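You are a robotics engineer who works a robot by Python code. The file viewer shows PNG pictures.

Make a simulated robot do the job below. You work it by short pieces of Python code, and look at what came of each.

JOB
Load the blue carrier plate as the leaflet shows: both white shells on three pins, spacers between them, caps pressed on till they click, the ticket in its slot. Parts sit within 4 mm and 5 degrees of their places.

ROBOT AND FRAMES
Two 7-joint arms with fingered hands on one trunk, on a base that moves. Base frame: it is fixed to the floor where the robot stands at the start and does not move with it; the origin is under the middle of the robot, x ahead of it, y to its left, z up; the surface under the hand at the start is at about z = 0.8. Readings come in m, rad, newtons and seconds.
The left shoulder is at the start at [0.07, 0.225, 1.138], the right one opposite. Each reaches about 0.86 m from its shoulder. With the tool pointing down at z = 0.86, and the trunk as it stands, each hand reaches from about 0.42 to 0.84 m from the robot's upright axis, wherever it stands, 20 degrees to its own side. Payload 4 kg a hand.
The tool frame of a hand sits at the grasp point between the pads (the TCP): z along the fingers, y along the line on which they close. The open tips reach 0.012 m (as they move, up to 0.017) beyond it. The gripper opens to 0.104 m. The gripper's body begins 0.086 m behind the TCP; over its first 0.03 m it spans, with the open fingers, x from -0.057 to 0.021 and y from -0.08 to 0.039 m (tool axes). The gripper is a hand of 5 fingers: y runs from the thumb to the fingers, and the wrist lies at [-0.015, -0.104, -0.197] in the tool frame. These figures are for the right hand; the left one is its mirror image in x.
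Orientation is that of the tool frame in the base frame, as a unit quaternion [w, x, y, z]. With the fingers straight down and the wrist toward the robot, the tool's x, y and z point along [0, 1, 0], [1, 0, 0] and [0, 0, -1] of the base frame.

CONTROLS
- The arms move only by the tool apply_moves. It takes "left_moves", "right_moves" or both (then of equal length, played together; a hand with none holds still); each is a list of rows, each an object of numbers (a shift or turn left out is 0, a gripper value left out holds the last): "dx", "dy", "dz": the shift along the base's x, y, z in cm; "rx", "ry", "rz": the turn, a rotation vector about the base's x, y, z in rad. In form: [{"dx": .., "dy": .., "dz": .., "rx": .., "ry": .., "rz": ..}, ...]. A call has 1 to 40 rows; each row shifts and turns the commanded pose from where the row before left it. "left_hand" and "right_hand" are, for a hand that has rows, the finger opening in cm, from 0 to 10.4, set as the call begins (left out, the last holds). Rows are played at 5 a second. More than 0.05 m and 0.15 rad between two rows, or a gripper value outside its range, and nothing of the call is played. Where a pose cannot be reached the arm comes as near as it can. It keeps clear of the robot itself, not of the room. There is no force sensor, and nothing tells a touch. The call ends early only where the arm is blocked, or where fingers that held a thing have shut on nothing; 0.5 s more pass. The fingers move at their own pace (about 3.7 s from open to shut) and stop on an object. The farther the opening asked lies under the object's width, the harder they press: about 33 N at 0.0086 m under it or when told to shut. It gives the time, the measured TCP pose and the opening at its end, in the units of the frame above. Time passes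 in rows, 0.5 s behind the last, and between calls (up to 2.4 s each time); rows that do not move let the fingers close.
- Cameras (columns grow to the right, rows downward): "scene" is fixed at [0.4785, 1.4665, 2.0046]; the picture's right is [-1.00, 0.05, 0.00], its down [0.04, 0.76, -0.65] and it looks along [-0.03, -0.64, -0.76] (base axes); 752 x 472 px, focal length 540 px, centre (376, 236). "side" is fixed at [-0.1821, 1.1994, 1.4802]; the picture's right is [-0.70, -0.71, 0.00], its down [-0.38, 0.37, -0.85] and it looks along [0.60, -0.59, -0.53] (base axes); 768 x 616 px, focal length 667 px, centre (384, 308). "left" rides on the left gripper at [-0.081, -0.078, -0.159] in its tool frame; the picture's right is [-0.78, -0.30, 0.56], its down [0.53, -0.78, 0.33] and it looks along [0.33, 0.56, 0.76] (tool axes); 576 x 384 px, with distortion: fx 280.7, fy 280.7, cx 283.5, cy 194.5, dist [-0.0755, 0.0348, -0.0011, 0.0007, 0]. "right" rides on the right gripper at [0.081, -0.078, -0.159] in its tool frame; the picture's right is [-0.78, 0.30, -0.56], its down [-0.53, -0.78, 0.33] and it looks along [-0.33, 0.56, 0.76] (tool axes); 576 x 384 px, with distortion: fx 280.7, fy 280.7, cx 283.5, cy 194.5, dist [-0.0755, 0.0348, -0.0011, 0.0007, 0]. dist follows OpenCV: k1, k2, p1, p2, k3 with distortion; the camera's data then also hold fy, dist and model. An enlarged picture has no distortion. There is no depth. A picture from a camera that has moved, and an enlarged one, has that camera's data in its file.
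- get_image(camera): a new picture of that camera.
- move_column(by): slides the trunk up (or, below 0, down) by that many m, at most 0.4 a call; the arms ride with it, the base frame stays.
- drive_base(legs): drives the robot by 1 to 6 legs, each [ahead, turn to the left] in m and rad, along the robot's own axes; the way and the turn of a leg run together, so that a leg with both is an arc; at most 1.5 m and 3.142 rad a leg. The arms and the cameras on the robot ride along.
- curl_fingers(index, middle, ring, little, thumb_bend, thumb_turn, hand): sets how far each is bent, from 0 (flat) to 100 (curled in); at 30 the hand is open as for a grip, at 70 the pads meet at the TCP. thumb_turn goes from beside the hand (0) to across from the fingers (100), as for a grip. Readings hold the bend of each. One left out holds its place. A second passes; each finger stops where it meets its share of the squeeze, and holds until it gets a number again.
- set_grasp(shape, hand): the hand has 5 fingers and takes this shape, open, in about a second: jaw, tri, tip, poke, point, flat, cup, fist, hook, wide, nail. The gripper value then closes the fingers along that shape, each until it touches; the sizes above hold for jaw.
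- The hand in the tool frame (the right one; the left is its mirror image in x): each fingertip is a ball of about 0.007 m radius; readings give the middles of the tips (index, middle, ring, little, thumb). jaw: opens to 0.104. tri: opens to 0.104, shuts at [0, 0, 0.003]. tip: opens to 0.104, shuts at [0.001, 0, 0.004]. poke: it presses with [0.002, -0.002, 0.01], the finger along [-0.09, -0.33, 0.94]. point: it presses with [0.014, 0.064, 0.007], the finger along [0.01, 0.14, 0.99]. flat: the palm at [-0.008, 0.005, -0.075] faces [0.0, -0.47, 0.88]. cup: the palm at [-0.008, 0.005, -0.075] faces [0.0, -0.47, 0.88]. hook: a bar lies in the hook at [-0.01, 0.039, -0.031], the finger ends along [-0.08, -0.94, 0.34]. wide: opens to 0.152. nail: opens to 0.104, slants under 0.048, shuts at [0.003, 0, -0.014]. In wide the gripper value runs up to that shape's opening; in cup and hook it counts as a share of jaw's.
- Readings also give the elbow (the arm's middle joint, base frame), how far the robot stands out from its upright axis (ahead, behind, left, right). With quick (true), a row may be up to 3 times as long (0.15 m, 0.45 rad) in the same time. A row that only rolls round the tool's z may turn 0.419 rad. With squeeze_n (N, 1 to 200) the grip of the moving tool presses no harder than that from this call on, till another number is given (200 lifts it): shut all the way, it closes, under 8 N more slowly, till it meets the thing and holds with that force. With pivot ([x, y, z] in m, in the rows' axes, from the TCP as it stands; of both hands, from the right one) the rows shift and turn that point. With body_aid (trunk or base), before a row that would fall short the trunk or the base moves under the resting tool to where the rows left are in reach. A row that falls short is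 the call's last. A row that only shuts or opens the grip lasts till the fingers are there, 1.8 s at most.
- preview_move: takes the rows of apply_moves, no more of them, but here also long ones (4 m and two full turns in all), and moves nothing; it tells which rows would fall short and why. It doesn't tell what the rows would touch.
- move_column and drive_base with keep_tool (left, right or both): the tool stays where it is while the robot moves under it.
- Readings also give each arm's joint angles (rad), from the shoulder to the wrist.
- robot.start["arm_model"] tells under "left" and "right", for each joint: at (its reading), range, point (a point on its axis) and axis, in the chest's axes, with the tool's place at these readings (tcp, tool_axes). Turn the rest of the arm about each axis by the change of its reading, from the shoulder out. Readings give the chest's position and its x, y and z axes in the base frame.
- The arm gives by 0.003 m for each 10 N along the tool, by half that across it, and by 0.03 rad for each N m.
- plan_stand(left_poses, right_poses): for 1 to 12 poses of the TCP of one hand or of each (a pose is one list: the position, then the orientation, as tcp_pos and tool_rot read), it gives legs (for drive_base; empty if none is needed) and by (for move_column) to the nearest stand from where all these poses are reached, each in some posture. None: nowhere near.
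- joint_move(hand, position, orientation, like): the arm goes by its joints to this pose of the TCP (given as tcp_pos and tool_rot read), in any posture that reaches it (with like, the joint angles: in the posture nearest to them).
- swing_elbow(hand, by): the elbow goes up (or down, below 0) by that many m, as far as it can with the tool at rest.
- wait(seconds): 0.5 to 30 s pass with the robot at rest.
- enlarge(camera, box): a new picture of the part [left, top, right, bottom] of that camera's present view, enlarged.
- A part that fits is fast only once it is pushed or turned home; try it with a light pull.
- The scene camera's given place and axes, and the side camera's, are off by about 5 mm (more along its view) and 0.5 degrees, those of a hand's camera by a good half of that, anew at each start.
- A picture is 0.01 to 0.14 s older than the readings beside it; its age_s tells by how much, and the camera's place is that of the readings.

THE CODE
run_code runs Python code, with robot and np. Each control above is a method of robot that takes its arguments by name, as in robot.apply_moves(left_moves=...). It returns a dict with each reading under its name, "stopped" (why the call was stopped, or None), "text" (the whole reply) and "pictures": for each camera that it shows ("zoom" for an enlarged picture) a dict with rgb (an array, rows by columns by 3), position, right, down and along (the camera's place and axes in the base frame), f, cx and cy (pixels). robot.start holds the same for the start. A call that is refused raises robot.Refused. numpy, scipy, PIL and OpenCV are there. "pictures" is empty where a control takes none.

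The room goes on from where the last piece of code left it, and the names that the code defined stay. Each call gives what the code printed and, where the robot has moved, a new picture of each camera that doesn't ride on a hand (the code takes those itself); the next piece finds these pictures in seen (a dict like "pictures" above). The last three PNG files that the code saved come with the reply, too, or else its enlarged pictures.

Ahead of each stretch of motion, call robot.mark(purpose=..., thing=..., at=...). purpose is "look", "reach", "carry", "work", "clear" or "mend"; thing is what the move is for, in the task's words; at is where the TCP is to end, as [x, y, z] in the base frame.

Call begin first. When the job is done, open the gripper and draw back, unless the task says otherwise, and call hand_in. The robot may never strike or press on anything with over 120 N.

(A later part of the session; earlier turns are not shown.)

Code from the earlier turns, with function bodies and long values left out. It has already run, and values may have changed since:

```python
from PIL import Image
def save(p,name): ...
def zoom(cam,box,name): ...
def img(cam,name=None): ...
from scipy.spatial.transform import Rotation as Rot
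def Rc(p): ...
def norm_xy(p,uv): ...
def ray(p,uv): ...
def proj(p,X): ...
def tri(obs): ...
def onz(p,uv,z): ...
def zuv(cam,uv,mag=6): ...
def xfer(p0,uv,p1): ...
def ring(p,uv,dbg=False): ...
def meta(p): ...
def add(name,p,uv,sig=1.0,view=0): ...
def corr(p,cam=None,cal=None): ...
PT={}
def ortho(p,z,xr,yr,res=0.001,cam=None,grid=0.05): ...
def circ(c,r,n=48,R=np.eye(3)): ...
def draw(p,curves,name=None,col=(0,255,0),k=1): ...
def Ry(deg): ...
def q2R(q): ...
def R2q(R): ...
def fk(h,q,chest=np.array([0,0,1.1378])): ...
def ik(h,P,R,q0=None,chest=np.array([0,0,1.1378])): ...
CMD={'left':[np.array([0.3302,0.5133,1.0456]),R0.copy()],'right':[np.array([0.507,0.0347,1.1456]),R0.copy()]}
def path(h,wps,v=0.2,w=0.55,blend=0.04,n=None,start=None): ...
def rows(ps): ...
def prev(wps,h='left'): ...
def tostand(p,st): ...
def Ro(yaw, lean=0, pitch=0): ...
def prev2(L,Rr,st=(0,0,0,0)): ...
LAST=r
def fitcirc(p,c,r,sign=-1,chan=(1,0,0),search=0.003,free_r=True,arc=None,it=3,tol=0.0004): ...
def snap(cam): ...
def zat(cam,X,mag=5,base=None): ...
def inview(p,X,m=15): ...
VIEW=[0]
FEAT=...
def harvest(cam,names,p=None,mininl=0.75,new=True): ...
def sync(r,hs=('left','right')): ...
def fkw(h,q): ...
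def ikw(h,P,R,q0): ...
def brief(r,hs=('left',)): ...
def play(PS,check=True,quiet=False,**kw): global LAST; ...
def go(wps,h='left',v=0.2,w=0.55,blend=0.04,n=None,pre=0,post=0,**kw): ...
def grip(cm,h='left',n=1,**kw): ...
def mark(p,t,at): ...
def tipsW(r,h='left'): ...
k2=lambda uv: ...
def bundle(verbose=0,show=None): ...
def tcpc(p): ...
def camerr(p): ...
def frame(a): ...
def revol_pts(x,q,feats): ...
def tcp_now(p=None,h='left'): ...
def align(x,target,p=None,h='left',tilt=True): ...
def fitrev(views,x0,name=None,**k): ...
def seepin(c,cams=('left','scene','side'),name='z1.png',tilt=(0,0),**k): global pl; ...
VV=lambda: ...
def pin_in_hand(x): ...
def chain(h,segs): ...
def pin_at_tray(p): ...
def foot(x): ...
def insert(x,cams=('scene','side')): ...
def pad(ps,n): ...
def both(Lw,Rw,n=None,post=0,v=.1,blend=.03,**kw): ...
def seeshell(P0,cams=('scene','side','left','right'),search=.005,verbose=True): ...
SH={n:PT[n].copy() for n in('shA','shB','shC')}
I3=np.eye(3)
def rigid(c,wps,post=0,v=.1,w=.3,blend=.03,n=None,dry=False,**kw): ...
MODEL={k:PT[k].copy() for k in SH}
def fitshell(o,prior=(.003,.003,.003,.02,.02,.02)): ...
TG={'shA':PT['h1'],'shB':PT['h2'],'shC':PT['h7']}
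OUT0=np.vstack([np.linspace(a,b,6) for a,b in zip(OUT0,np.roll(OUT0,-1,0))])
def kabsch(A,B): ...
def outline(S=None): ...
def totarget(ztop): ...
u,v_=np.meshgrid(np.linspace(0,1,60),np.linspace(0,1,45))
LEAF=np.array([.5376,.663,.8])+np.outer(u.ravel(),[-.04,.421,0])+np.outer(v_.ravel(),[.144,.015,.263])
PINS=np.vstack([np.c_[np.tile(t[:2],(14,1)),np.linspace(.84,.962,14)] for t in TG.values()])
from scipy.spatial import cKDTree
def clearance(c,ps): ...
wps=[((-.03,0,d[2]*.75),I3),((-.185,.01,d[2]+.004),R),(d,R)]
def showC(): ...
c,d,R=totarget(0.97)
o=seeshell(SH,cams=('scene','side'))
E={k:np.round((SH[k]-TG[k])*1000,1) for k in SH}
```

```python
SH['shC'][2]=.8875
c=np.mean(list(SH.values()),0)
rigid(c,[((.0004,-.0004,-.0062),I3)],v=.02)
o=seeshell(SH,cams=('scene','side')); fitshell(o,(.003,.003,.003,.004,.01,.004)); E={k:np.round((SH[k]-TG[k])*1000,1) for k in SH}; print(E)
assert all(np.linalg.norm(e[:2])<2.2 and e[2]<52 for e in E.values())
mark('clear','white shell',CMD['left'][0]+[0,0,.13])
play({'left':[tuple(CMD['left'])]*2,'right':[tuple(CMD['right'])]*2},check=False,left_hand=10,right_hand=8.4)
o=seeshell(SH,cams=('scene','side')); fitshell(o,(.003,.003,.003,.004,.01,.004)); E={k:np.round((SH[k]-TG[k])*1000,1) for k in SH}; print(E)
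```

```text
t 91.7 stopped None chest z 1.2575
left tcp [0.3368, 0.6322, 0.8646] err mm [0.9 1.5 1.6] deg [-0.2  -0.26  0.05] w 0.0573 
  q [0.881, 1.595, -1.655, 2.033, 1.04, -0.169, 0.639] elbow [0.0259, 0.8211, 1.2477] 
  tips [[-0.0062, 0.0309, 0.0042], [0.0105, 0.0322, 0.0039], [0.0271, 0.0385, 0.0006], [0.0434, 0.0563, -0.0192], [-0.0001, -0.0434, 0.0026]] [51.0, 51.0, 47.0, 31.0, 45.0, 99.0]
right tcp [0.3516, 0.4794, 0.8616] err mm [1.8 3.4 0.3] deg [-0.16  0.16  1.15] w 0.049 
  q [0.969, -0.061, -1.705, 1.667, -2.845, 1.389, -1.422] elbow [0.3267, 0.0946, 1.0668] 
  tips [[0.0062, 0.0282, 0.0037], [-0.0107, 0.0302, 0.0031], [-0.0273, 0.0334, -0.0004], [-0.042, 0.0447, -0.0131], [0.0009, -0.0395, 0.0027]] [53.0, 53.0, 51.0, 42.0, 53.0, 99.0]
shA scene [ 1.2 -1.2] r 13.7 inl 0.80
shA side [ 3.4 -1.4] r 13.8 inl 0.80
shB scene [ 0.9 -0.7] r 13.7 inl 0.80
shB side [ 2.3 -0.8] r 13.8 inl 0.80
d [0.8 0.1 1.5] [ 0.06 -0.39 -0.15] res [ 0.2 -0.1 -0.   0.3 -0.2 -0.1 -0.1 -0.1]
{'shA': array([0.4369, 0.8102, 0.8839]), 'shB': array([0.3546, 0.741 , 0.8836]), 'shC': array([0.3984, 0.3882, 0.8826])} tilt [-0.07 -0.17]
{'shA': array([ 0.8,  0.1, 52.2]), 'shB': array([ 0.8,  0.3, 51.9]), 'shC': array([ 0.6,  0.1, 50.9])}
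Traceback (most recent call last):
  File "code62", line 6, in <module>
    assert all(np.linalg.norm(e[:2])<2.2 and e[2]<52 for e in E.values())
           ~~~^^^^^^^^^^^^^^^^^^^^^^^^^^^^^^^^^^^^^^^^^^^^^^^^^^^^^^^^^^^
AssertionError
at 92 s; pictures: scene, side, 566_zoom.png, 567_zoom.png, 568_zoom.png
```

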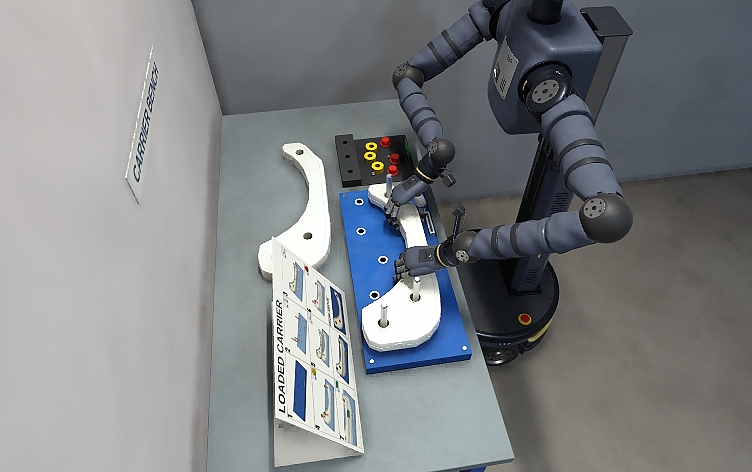

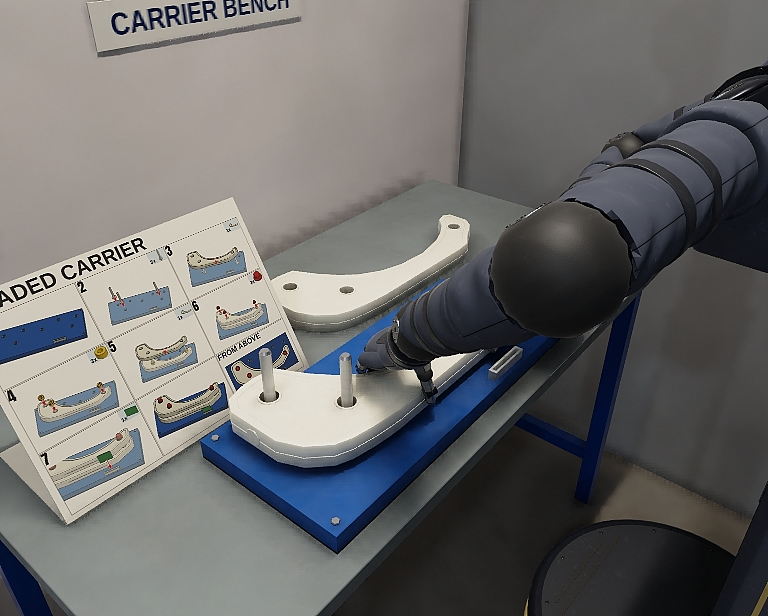

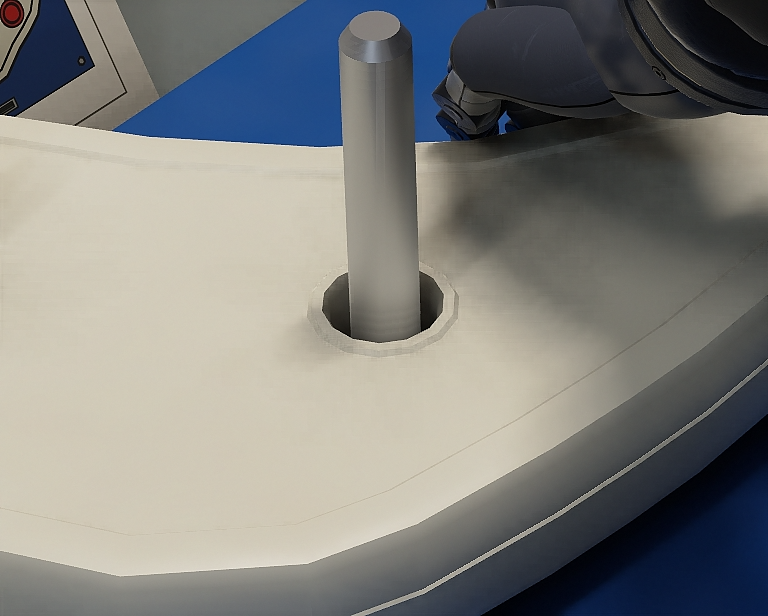

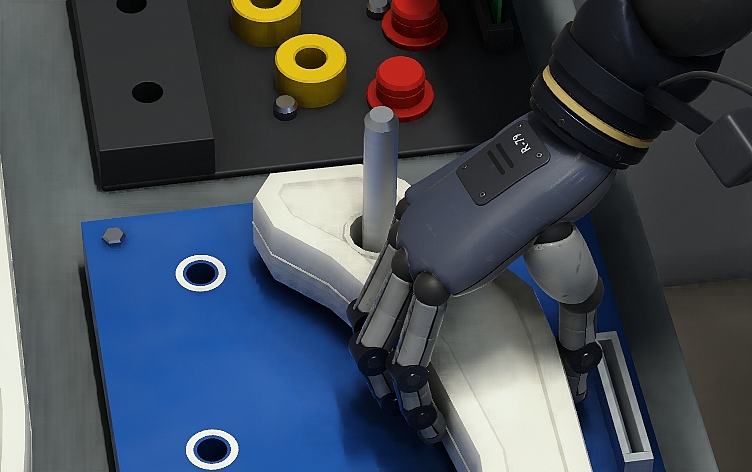

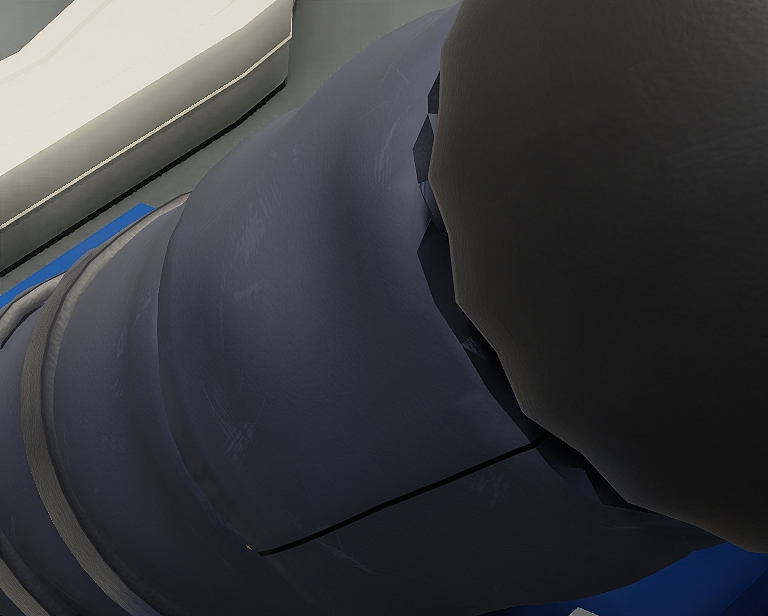

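```python
mark('clear','white shell',CMD['left'][0]+[0,0,.135])
play({'left':[tuple(CMD['left'])]*2,'right':[tuple(CMD['right'])]*2},check=False,left_hand=10,right_hand=8.4)
PLf,RLf=CMD['left']; PRf,RRf=CMD['right']; WAIT=(np.array([.58,-.08,1.03]),Ro(12,-12))
L=path('left',[(PLf+[0,0,.10],RLf),(PLf+[.07,-.04,.14],Ro(-3,8))],v=.13,blend=.035)
Rr=path('right',[(PRf+[0,0,.15],RRf),WAIT],v=.22,blend=.03)
N=max(len(L),len(Rr)); play({'left':pad(L,N),'right':pad(Rr,N)})
o=seeshell(SH,cams=('scene','side','left')); fitshell(o); E={k:np.round((SH[k]-TG[k])*1000,1) for k in SH}; print(E)
SH1={k:v.copy() for k,v in SH.items()}
s=PT['s1']; g=np.r_[s[:2],.8205]; Rg=Ro(13); mark('reach','spacer',g)
r=robot.set_grasp(shape='tri',hand='left')
go([((.47,.39,1.0),Ro(3)),(g+[0,0,.13],Rg),(g+[0,0,.028],Rg)],v=.2,blend=[.08,.06],left_hand=5.2,post=1)
pl=snap('left'); camerr(pl); save(pl,'l.png')
SPL=[('c',0,.0182,'all'),('c',-.0008,.0085,'far'),('c',-.0195,.0188,'near')]
z=zat('left',s,2.6,pl); x=fitrev([(z,SPL)],[*s,0,0],prior=(.01,.01,.0003,.002,.002),name='z1.png'); print((x[:3]-s)*1000)
```

```text
t 93.4 stopped None chest z 1.2574
left tcp [0.3371, 0.6309, 0.8645] err mm [1.2 0.2 1.5] deg [ 0.06  0.1  -0.18] w 0.098 
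  q [0.883, 1.593, -1.653, 2.035, 1.045, -0.178, 0.635] elbow [0.0246, 0.8214, 1.2475] 
  tips [[-0.0061, 0.0575, 0.0025], [0.0099, 0.0562, 0.004], [0.0272, 0.0583, -0.0002], [0.0434, 0.0563, -0.0192], [-0.0002, -0.0582, 0.0024]] [32.0, 31.0, 31.0, 30.0, 32.0, 99.0]
right tcp [0.3515, 0.4781, 0.8607] err mm [ 1.7  2.1 -0.6] deg [0.1  0.03 0.33] w 0.0806 
  q [0.962, -0.059, -1.709, 1.667, -2.857, 1.393, -1.408] elbow [0.3236, 0.0954, 1.0678] 
  tips [[0.0061, 0.0491, 0.0039], [-0.0112, 0.0483, 0.0033], [-0.0263, 0.0496, 0.0002], [-0.0429, 0.051, -0.0155], [0.0, -0.0496, 0.0024]] [38.0, 38.0, 38.0, 38.0, 39.0, 98.0]
t 98.2 stopped None chest z 1.2552
left tcp [0.4049, 0.5901, 1.0031] err mm [-1.  -0.6  0.1] deg [-0.21 -0.43  0.27] w 0.0969 
  q [1.087, 1.513, -1.299, 2.257, 1.037, -0.848, 0.864] elbow [0.055, 0.8206, 1.2446] 
  tips [[-0.0061, 0.0575, 0.0025], [0.0115, 0.0577, 0.0038], [0.0272, 0.0583, -0.0002], [0.0419, 0.0543, -0.0181], [-0.0002, -0.0582, 0.0024]] [31.0, 31.0, 31.0, 33.0, 33.0, 97.0]
right tcp [0.5812, -0.0765, 1.0301] err mm [1.2 3.5 0.1] deg [0.16 0.12 0.26] w 0.0806 
  q [1.257, 1.234, -1.283, 1.6, -1.604, 0.892, -2.908] elbow [0.1961, -0.2596, 1.2231] 
  tips [[0.0061, 0.0491, 0.0039], [-0.0112, 0.0483, 0.0033], [-0.0263, 0.0496, 0.0002], [-0.0427, 0.0489, -0.015], [0.0, -0.0496, 0.0024]] [38.0, 38.0, 38.0, 38.0, 39.0, 98.0]
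shA scene [-4.5  1.1] r 13.7 inl 0.79
shA side [-4.8  1. ] r 13.7 inl 0.80
shA left [-5.   0.6] r 13.7 inl 0.72
shB scene [-4.   0.3] r 13.7 inl 0.79
shB side [-4.1  0.3] r 13.7 inl 0.80
shC left [-2.1  0.4] r 13.7 inl 0.79
d [-3.5  0.6 -0. ] [-0.07  0.13  0.35] res [-0.1 -0.3  0.   0.2  0.  -0.4  0.2  0.1 -0.1 -0.  -0.2 -0.2]
{'shA': array([0.4324, 0.811 , 0.8835]), 'shB': array([0.3506, 0.7413, 0.8835]), 'shC': array([0.3965, 0.3888, 0.8828])} tilt [ 0.07 -0.1 ]
{'shA': array([-3.7,  0.9, 51.8]), 'shB': array([-3.2,  0.6, 51.9]), 'shC': array([-1.2,  0.7, 51.2])}
t 102.7 stopped None chest z 1.2578
left tcp [0.4225, 0.1999, 0.8468] err mm [ 1.3  0.  -1.7] deg [-0.23 -0.11  0.07] w 0.052 
  q [0.99, 0.049, -1.672, 1.658, 0.354, -1.676, 1.824] elbow [0.3113, 0.4997, 1.0759] 
  tips [[-0.0089, 0.0329, 0.0043], [0.0092, 0.0328, 0.0033], [0.0247, -0.0062, -0.0548], [0.0374, -0.009, -0.0621], [0.0003, -0.034, 0.0025]] [50.0, 50.0, 95.0, 96.0, 50.0, 100.0]
cam tcp [0.4217 0.1999 0.8465] err mm [ 0.5  0.1 -2. ] deg [-0.04 -0.14  0.17]
fit [0.4202 0.1987 0.8254] tilt deg [-2.57 -3.73] inl 99 / 114
[-0.9849 -1.1617  2.1768]
at 103 s; pictures: scene, side, l.png, z1.png
```

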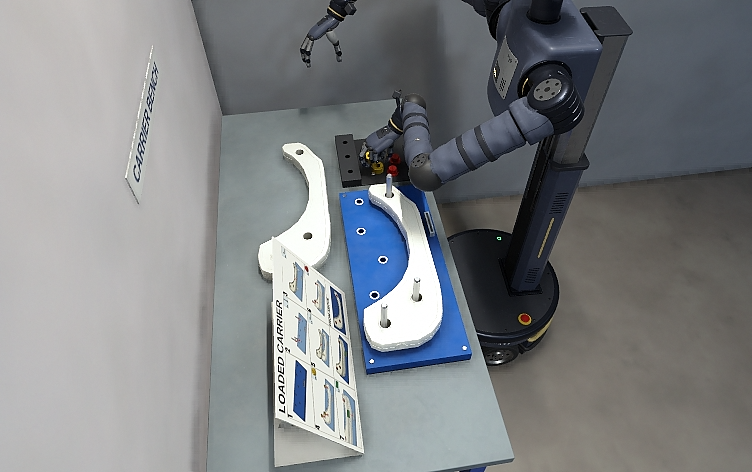

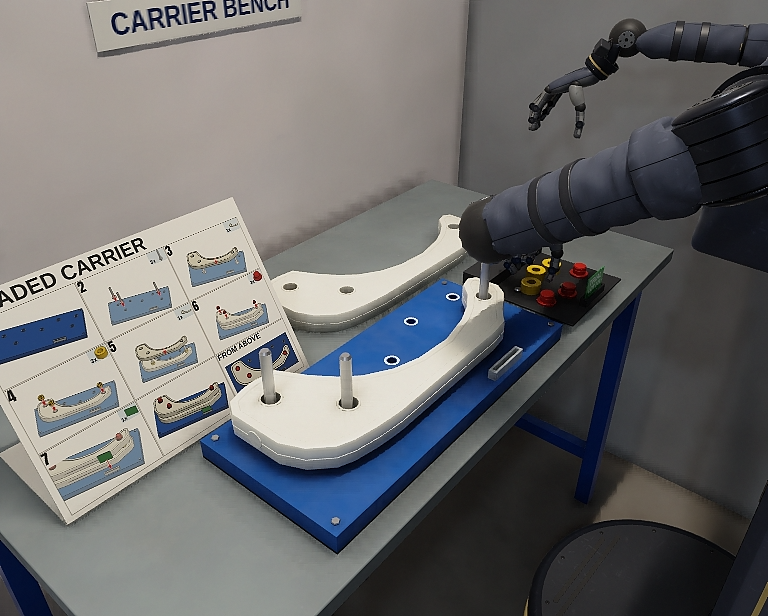

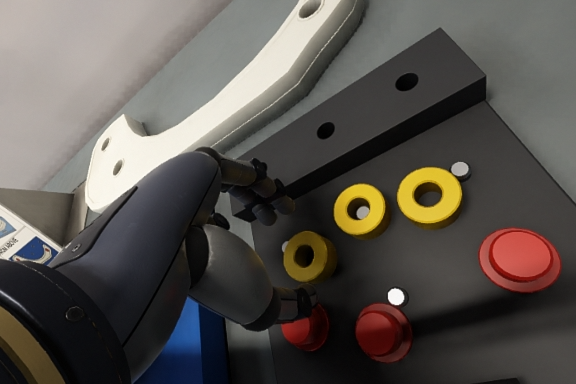

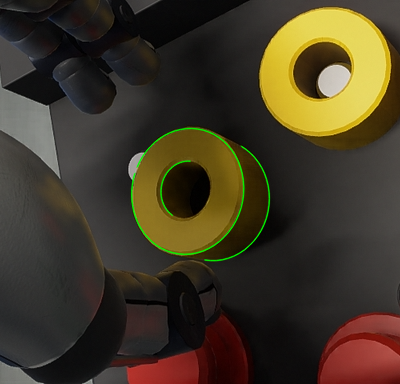

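```python
VIEW[0]+=1
for n in('s1','s2','s3'):
    z=zat('left',PT[n],3,pl); c_,r_,inl,uv=fitcirc(z,PT[n],.0182,-1,(.5,.5,0),search=.002,tol=.0002); print(n,(c_-PT[n])*1000,r_,inl)
    print('  in',fitcirc(z,c_,.009,1,(.5,.5,0),search=.0015,tol=.0002)[:3])
    if inl>.7: add(n,z,uv,.8,VIEW[0])
zd=zat('side',PT['s1']+[-.02,-.02,-.01],8)
C=[]
for n in('s1',):
    x_,y_,z_=PT[n]; C+=[circ((x_,y_,z_),.0181),circ((x_,y_,z_-.0175),.019)]
for n in('c1','c2'):
    x_,y_,z_=PT[n]; C+=[circ((x_,y_,z_),.0115),circ((x_,y_,z_-.002),.013),circ((x_,y_,z_-.016),.018),circ((x_,y_,z_-.019),.018)]
draw(zd,C,'z1.png',k=2); save(zd,'z3.png')
z=zat('left',PT['c2'],3,pl); draw(z,C,'z2.png',k=2);
```

```text
s1 [-0.2078  0.0211  0.    ] 0.018973597901770323 0.9
  in (array([0.421 , 0.1999, 0.8233]), np.float64(0.00839450147863573), np.float64(1.0))
s2 [-0.2139 -0.0417  0.    ] 0.018951545994323138 1.0
  in (array([0.443 , 0.1513, 0.8233]), np.float64(0.008392173533497358), np.float64(0.8111111111111111))
s3 [-0.2632  0.1847  0.    ] 0.018932397261333528 1.0
  in (array([0.4365, 0.1055, 0.8233]), np.float64(0.008384891478346684), np.float64(1.0))
at 103 s; pictures: z1.png, z3.png, z2.png
```

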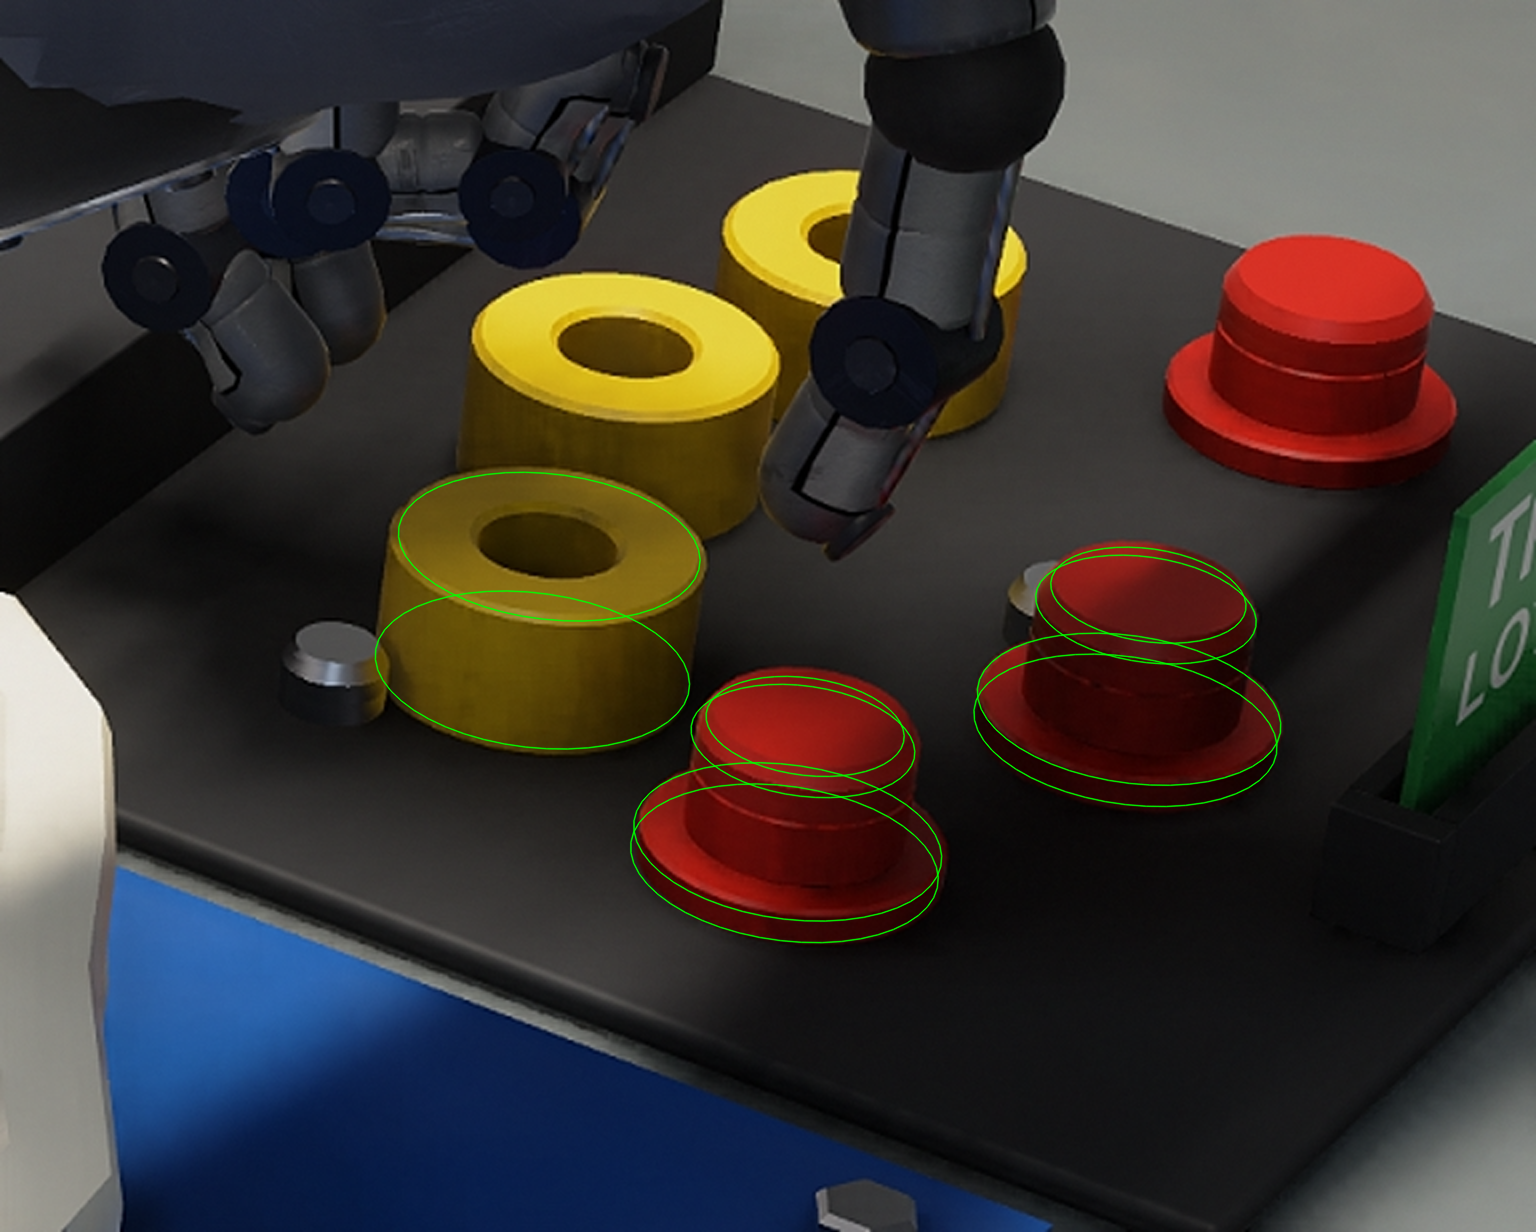

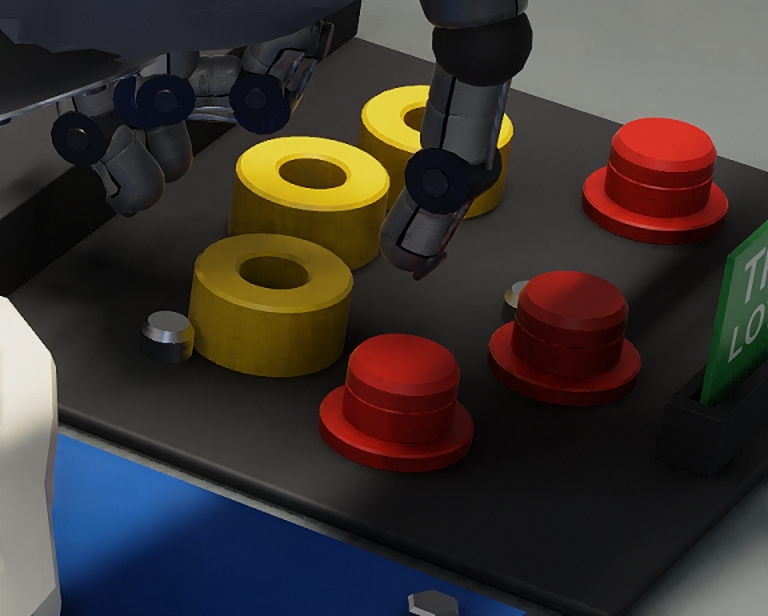

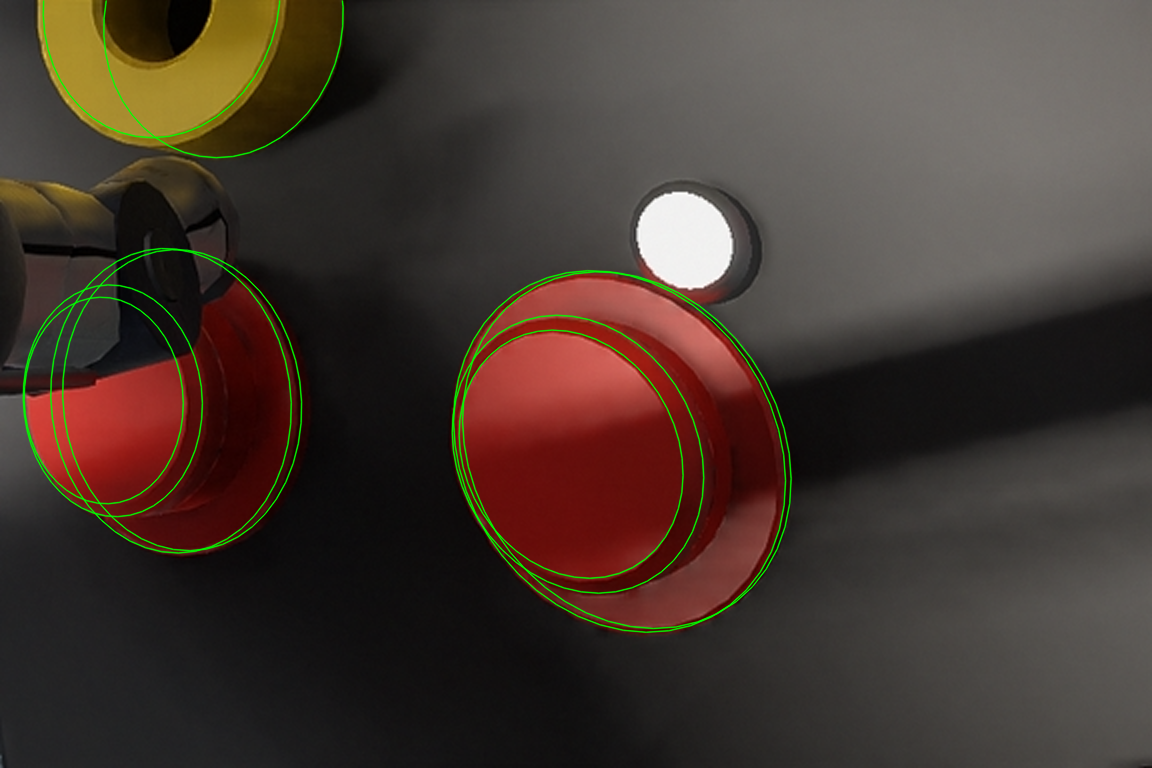

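```python
SP=[('c',-.0008,.019,'far'),('c',-.0007,.0084,'all'),('c',-.0175,.019,'near'),('s',-.016,-.002,.019)]
def seepart(model,c,cams=('scene','side','left'),name='z1.png',tilt=(0,0),**k):
    global pl
    pl=snap('left'); c=np.array(c)
    V=[(zat(cam,c-[0,0,.01],3 if cam=='left' else 7,pl if cam=='left' else None),model) for cam in cams]
    return fitrev(V,np.r_[c,tilt],name=name,**k)
def inhand(x):
    T,Rt=tcpc(pl); a=frame([x[3],x[4],1])[:,2]; v=(x[:3]-T)@Rt; print('top in tool',np.round(v*1000,1),'axis',np.round(np.degrees((a@Rt)[:2]),1)); return v
go([(g+[-.0005,0,0],Rg)],v=.06)
grip(2.8,squeeze_n=10)
x=seepart(SP,s,cams=('left','side'),name='z2.png'); v=inhand(x)
assert .03<LAST['left_gripper_width']<.04
PIN={'A':np.array([.4359,.8098,.962]),'B':np.array([.3539,.7411,.962]),'C':np.array([.3976,.3881,.962])}
for k in 'AB':
    xx=fitrev([(zat(cam,PIN[k]-[0,0,.03],6),[('c',0,.0049,'all'),('s',-.06,-.005,.008)]) for cam in('scene','side')],np.r_[PIN[k],0,0],name='z3.png',searches=(.0015,.001,.0007)); PIN[k]=xx[:3]
```

```text
t 103.7 stopped None chest z 1.2578
left tcp [0.4211, 0.2008, 0.8216] err mm [0.4 0.9 1.1] deg [-0.23 -0.11  0.07] w 0.052 
  q [0.951, 0.044, -1.696, 1.602, 0.314, -1.623, 1.831] elbow [0.3033, 0.4987, 1.0646] 
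  tips [[-0.0089, 0.0329, 0.0043], [0.0092, 0.0328, 0.0033], [0.0247, -0.0062, -0.0548], [0.0374, -0.009, -0.0621], [0.0003, -0.034, 0.0025]] [50.0, 50.0, 95.0, 96.0, 50.0, 100.0]
t 105.0 stopped None chest z 1.2578
left tcp [0.4212, 0.2005, 0.8217] err mm [0.5 0.6 1.2] deg [-0.23 -0.11  0.07] w 0.0348 
  q [0.951, 0.044, -1.696, 1.602, 0.314, -1.623, 1.831] elbow [0.3033, 0.4987, 1.0646] 
  tips [[-0.0088, 0.0236, 0.0043], [0.0088, 0.0238, 0.0033], [0.0246, -0.0066, -0.0606], [0.0356, -0.0064, -0.0673], [0.0006, -0.0233, 0.0022]] [57.0, 57.0, 99.0, 100.0, 57.0, 100.0]
fit [0.4239 0.1987 0.8243] tilt deg [-0.7   2.22] inl 166 / 256
top in tool [-0.7  2.7 -3.1] axis [ 2.1 -0.1]
fit [0.4363 0.8095 0.9608] tilt deg [ 0.51 -0.22] inl 157 / 228
fit [0.3541 0.7408 0.9621] tilt deg [ 0.03 -0.12] inl 156 / 228
at 105 s; pictures: scene, side, z2.png, z3.png
```

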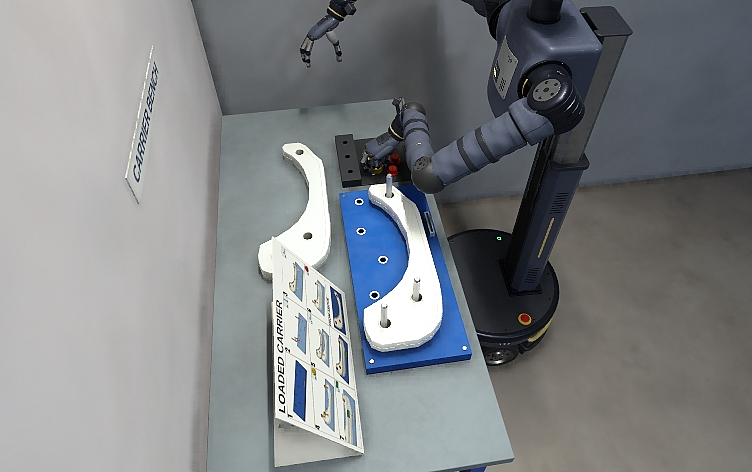

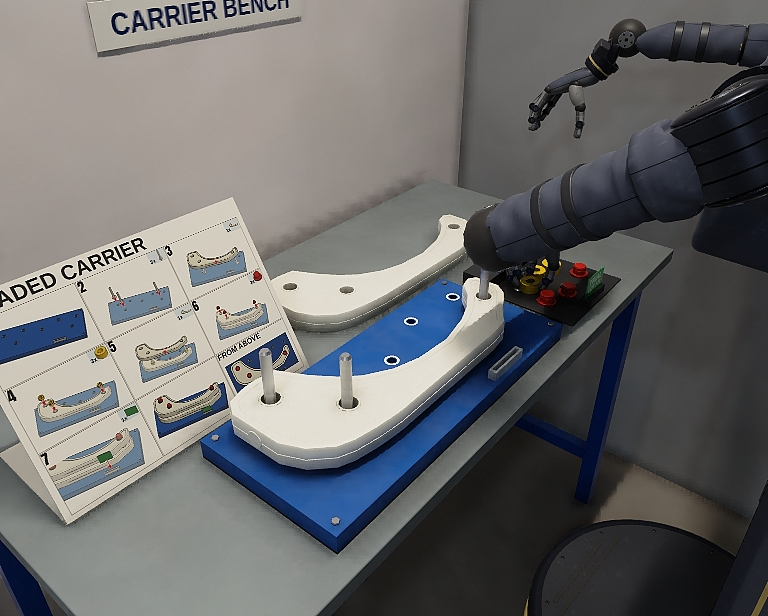

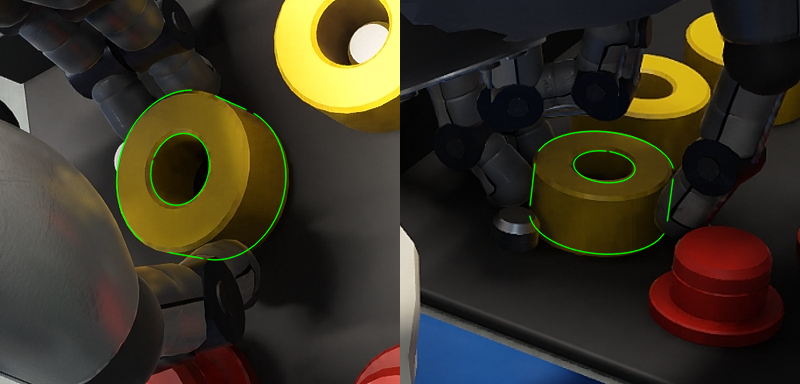

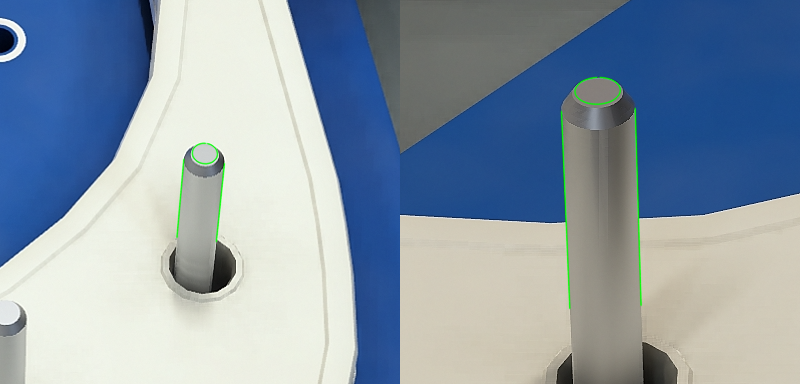

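```python
PIN['A']=np.array([.4359,.8098,.962])
def carry(k,Rp,v,ztop,via=((.48,.46,1.01),Ro(3))):
    t=np.r_[PIN[k][:2],ztop]-Rp@v; P,R=CMD['left']
    up=path('left',[(P+[0,0,.03],None)],v=.08)[:-1]
    w=[(np.r_[P[:2],.985],R)]+([via] if via else [])+[(t+[0,0,.025],Rp),(t,Rp)]
    rest=path('left',w,v=.2,blend=[.06,.12,.025] if via else [.05,.025],start=up[-1])
    play({'left':up+rest[1:]+rest[-1:]})
mark('carry','spacer',[*PIN['A'][:2],.899])
carry('A',Ro(10),np.array([-.0007,.002,-.003]),.986)
c0=np.r_[PIN['A'][:2],.986]
xl=seepart(SP,c0,cams=('left',),name='z2.png'); inhand(xl)
x=seepart(SP,c0,cams=('scene','side')); print((x[:3]-c0)*1000)
save(zat('left',c0-[0,0,.03],2.2,pl),'z3.png')
```

```text
t 110.4 stopped None chest z 1.2558
left tcp [0.4324, 0.8094, 0.983] err mm [-1.4 -0.7  0. ] deg [-0.18  0.15 -0.02] w 0.0318 
  q [1.124, 1.609, -1.374, 1.765, 1.285, -0.712, 0.424] elbow [0.0266, 0.8201, 1.2589] 
  tips [[-0.009, 0.0228, 0.0044], [0.009, 0.0234, 0.0027], [0.0257, -0.0046, -0.0659], [0.0366, -0.005, -0.0702], [-0.0007, -0.0229, 0.0032]] [57.0, 58.0, 100.0, 100.0, 59.0, 100.0]
fit [0.4335 0.8086 0.9876] tilt deg [ 0.8  -0.15] inl 115 / 128
top in tool [-2.1  1.  -4.4] axis [-0.4  0.7]
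fit [0.4335 0.8105 0.9876] tilt deg [-0.04 -0.15] inl 113 / 256
[-2.4125  0.7445  1.6008]
at 110 s; pictures: scene, side, z2.png, z1.png, z3.png
```

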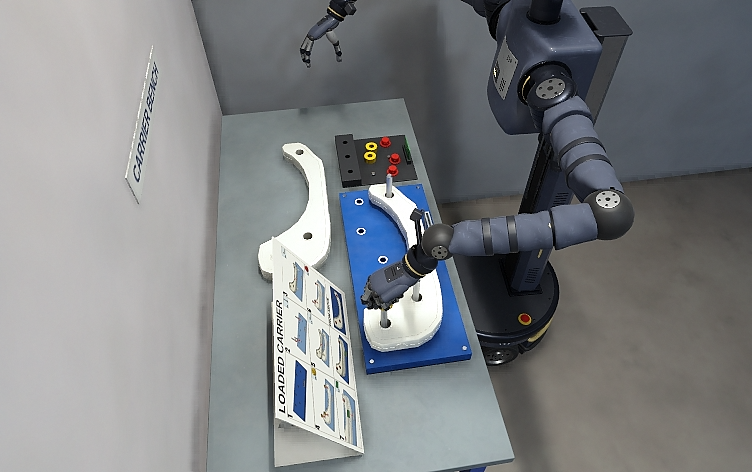

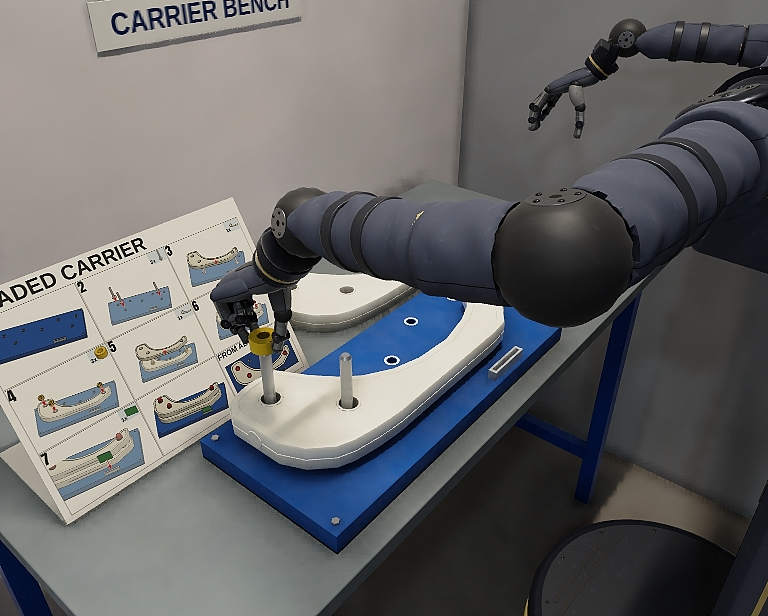

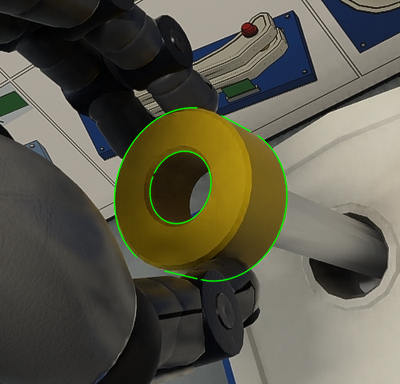

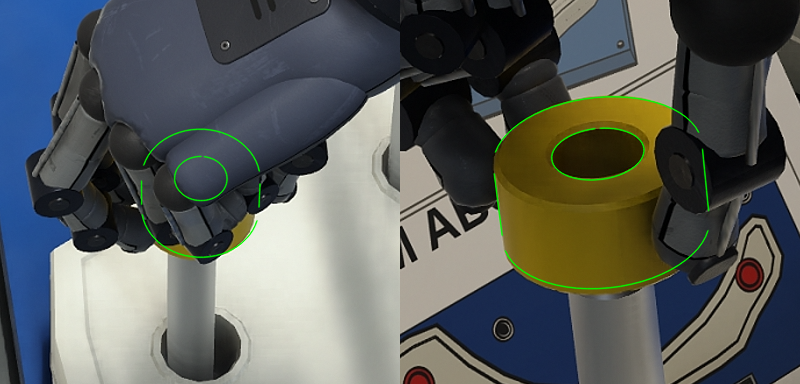

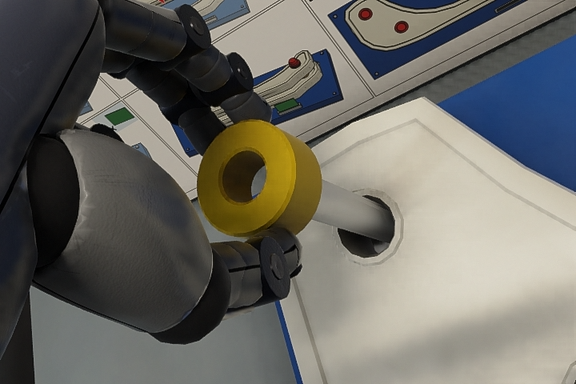

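```python
LM={}
def set_lm(S):
    LM.clear(); LM.update({k:(v.copy(),FEAT['shA']) for k,v in S.items()}); LM.update({n:(PT[n].copy(),FEAT[n]) for n in('h3','h4','h5','h6')})
set_lm(SH1)
def locate(p,near,verbose=True):
    D=[];Wt=[]
    for n,(X,k) in LM.items():
        if not inview(p,X) or np.linalg.norm((X-near)[:2])>.2: continue
        c_,r_,inl,uv=fitcirc(zat('left',X,3.5,p),X,**k)
        if inl>.55 and abs(r_-k['r'])<.0005:
            D.append(X-c_); Wt.append(1/(.05+np.linalg.norm((X-near)[:2])))
            if verbose: print(' lm',n,np.round(D[-1]*1000,1),round(inl,2))
    return np.average(D,0,Wt) if D else np.zeros(3)
def seepart(model,c,cams=('side','left'),name='z1.png',tilt=(0,0),loc=True,**k):
    global pl
    pl=snap('left'); c=np.array(c); V=[]
    for cam in cams:
        z=zat(cam,c-[0,0,.01],3 if cam=='left' else 7,pl if cam=='left' else None)
        if cam=='left' and loc: z['position']=z['position']+locate(pl,c)
        V.append((z,model[cam] if isinstance(model,dict) else model))
    return fitrev(V,np.r_[c,tilt],name=name,**k)
x=seepart(SP,xl[:3]); print((x[:3]-c0)*1000)
xs=seepart(SP,x[:3],cams=('side',),name='z2.png',tilt=x[3:],prior=(.0002,.0002,.0002,.1,.1))
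```

```text
lm shA [0.3 0.2 0. ] 0.77
 lm shB [0.  0.3 0. ] 0.71
 lm h3 [ 0.  -0.2  0. ] 1.0
fit [0.4344 0.8096 0.9862] tilt deg [-2.3   0.37] inl 164 / 256
[-1.5344 -0.1533  0.1842]
fit [0.4349 0.8096 0.9865] tilt deg [ 0.11 -0.4 ] inl 95 / 128
at 110 s; pictures: z1.png, z2.png
```

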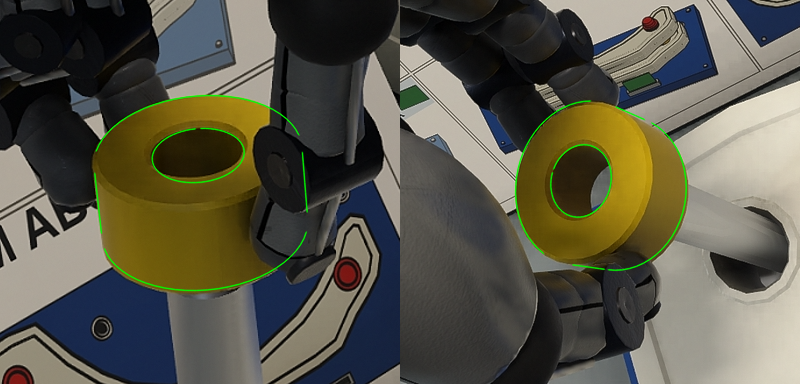

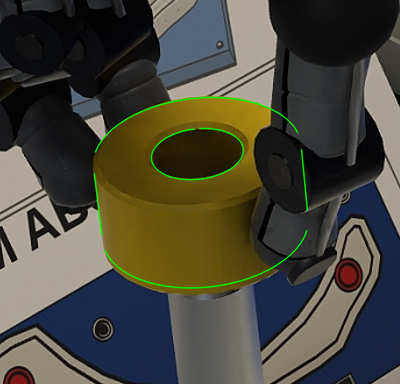

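```python
def seeheld(model,c,side=True,name='z1.png'):
    """tilt from single views, place from both"""
    global pl
    pl=snap('left'); c=np.array(c,float); m=(lambda cam: model[cam] if isinstance(model,dict) else model)
    zl=zat('left',c-[0,0,.01],3,pl); xl=fitrev([(zl,m('left'))],np.r_[c,0,0],searches=(.004,.003,.002,.001,.0007),name=None if side else name); v=inhand(xl)
    d=locate(pl,c); zl['position']=zl['position']+d; xl[:3]+=d
    if not side: return xl,v
    cam='side' if side is True else side
    zd=zat(cam,c-[0,0,.01],7); xs=fitrev([(zd,m(cam))],xl,prior=(.002,.002,.002,.02,.02))
    X,res=tri([(corr(zl),proj(corr(zl),xl[:3])),(corr(zd),proj(corr(zd),xs[:3]))]); print('tri',X,res*1000)
    ims=[]
    for p,xx in((zl,xl),(zd,xs)):
        q=corr(p); Ps=revol_pts(xx,q,m(p['cam']))[0]; im=draw(p,Ps); uv=proj(q,np.vstack(Ps)); cc=(uv.min(0)+uv.max(0))/2
        l=int(np.clip(cc[0]-200,0,im.shape[1]-400)); t=int(np.clip(cc[1]-192,0,im.shape[0]-384)); ims.append(im[t:t+384,l:l+400])
    Image.fromarray(np.hstack(ims)).save(name)
    return np.r_[X,(xl[3:]*2+xs[3:])/3],v
P,R=CMD['left']
go([(P+[.0012,0,-.003],R),(P+[.0012,0,-.015],R)],v=.018,blend=.001)
x,v=seeheld(SP,c0-[0,0,.015]); print((x[:3]-PIN['A'])*1000)
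```

```text
t 111.8 stopped None chest z 1.2558
left tcp [0.4344, 0.8093, 0.9689] err mm [-0.6 -0.8  0.9] deg [-0.18  0.15 -0.02] w 0.0313 
  q [1.101, 1.59, -1.389, 1.747, 1.258, -0.677, 0.445] elbow [0.0312, 0.8203, 1.2544] 
  tips [[-0.009, 0.0228, 0.0044], [0.009, 0.0234, 0.0027], [0.0257, -0.0046, -0.0659], [0.0366, -0.005, -0.0702], [0.0003, -0.0241, 0.0032]] [57.0, 58.0, 100.0, 100.0, 59.0, 100.0]
fit [0.4358 0.8086 0.9728] tilt deg [ 1.25 -0.03] inl 116 / 128
top in tool [-2.1  1.  -4.4] axis [-0.4  1.1]
 lm shA [0.4 0.1 0. ] 0.77
 lm shB [ 0.3 -0.1  0. ] 0.71
 lm h3 [ 0.5 -0.3  0. ] 1.0
fit [0.4254 0.8166 0.9812] tilt deg [ 1.18 -0.01] inl 100 / 128
tri [0.4368 0.8093 0.9717] [0.1619 0.1619]
[ 0.9305 -0.4631  9.72  ]
at 112 s; pictures: scene, side, z1.png
```

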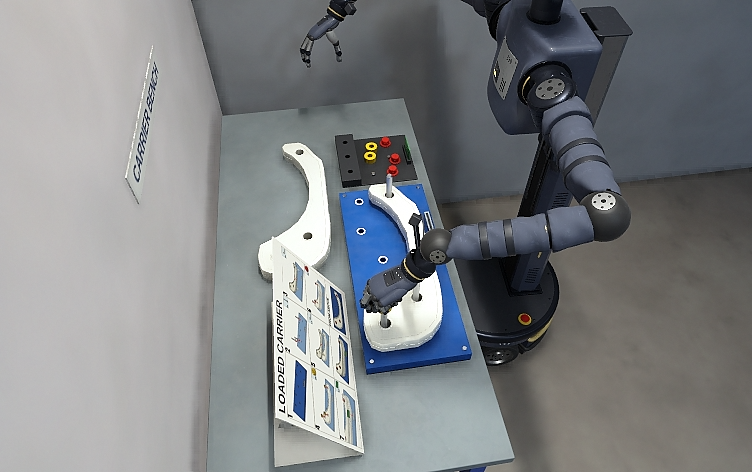

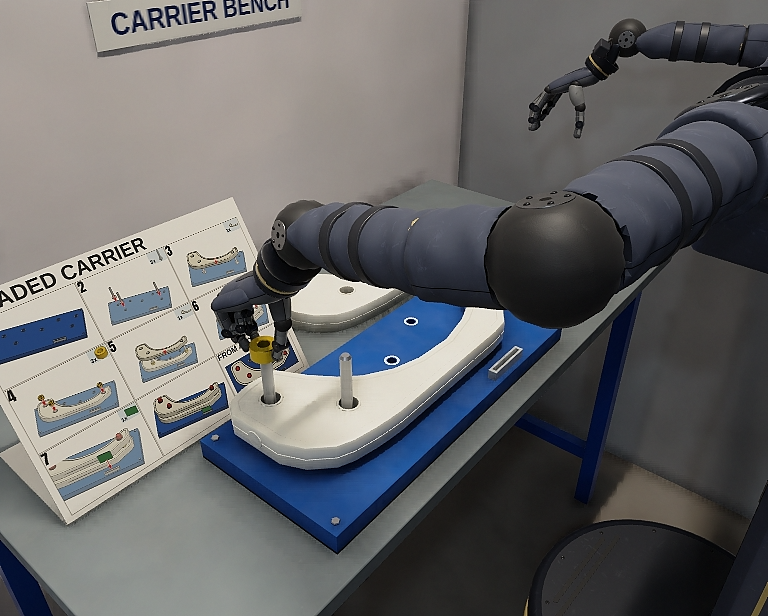

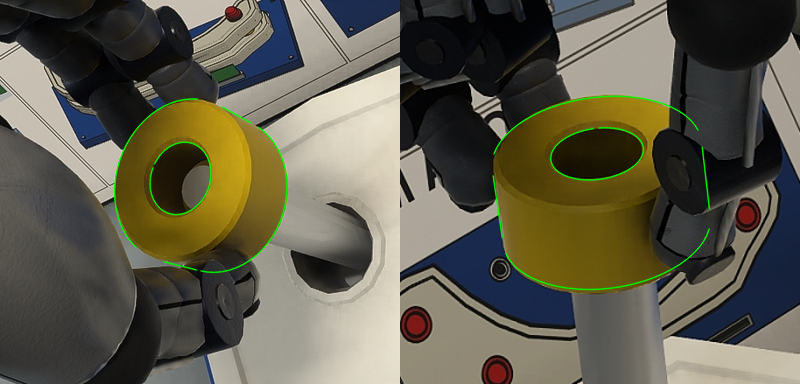

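```python
xx=x.copy(); xx[3:]*=.6; xx[:2]=PIN['A'][:2]+(x[:2]-PIN['A'][:2])*.6
P,R=align(xx,[*PIN['A'][:2],.9655],pl)
go([(P,R),(P+[0,0,.9018-.9655],R)],v=.05,blend=.003)
x,v=seeheld(SP,np.r_[PIN['A'][:2],.902]); print((x[:3]-PIN['A'])*1000)
assert x[2]<.9045
grip(5.4)
save(zat('side',np.r_[PIN['A'][:2],.93],5),'z2.png')
```

```text
t 114.0 stopped None chest z 1.2559
left tcp [0.4332, 0.8108, 0.8989] err mm [-1.3  0.4  0.8] deg [-0.31 -0.19 -0.02] w 0.0317 
  q [0.984, 1.52, -1.468, 1.667, 1.117, -0.48, 0.567] elbow [0.0513, 0.8216, 1.2401] 
  tips [[-0.009, 0.0228, 0.0044], [0.009, 0.0234, 0.0027], [0.0257, -0.0046, -0.0659], [0.0366, -0.005, -0.0702], [0.0005, -0.0232, 0.0034]] [57.0, 58.0, 100.0, 100.0, 59.0, 100.0]
fit [0.4338 0.8086 0.9048] tilt deg [-1.35  1.57] inl 63 / 128
top in tool [-2.   0.8 -4.9] axis [ 1.4 -0.2]
 lm h3 [1.1 0.4 0. ] 1.0
fit [0.4182 0.8211 0.9198] tilt deg [ 1.17 -0.7 ] inl 64 / 128
tri [0.4357 0.81   0.9034] [0.1573 0.1573]
[ -0.2291   0.1658 -58.6152]
t 115.5 stopped None chest z 1.2558
left tcp [0.4333, 0.8108, 0.8961] err mm [-1.2  0.4 -2. ] deg [-0.24 -0.1  -0.02] w 0.0537 
  q [0.983, 1.517, -1.468, 1.665, 1.112, -0.478, 0.571] elbow [0.0495, 0.8196, 1.2363] 
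  tips [[-0.0092, 0.0337, 0.0043], [0.0093, 0.0338, 0.0042], [0.0252, -0.006, -0.0566], [0.0363, -0.0081, -0.0627], [-0.0001, -0.0349, 0.0032]] [49.0, 50.0, 96.0, 97.0, 49.0, 100.0]
at 115 s; pictures: scene, side, z1.png, z2.png
```

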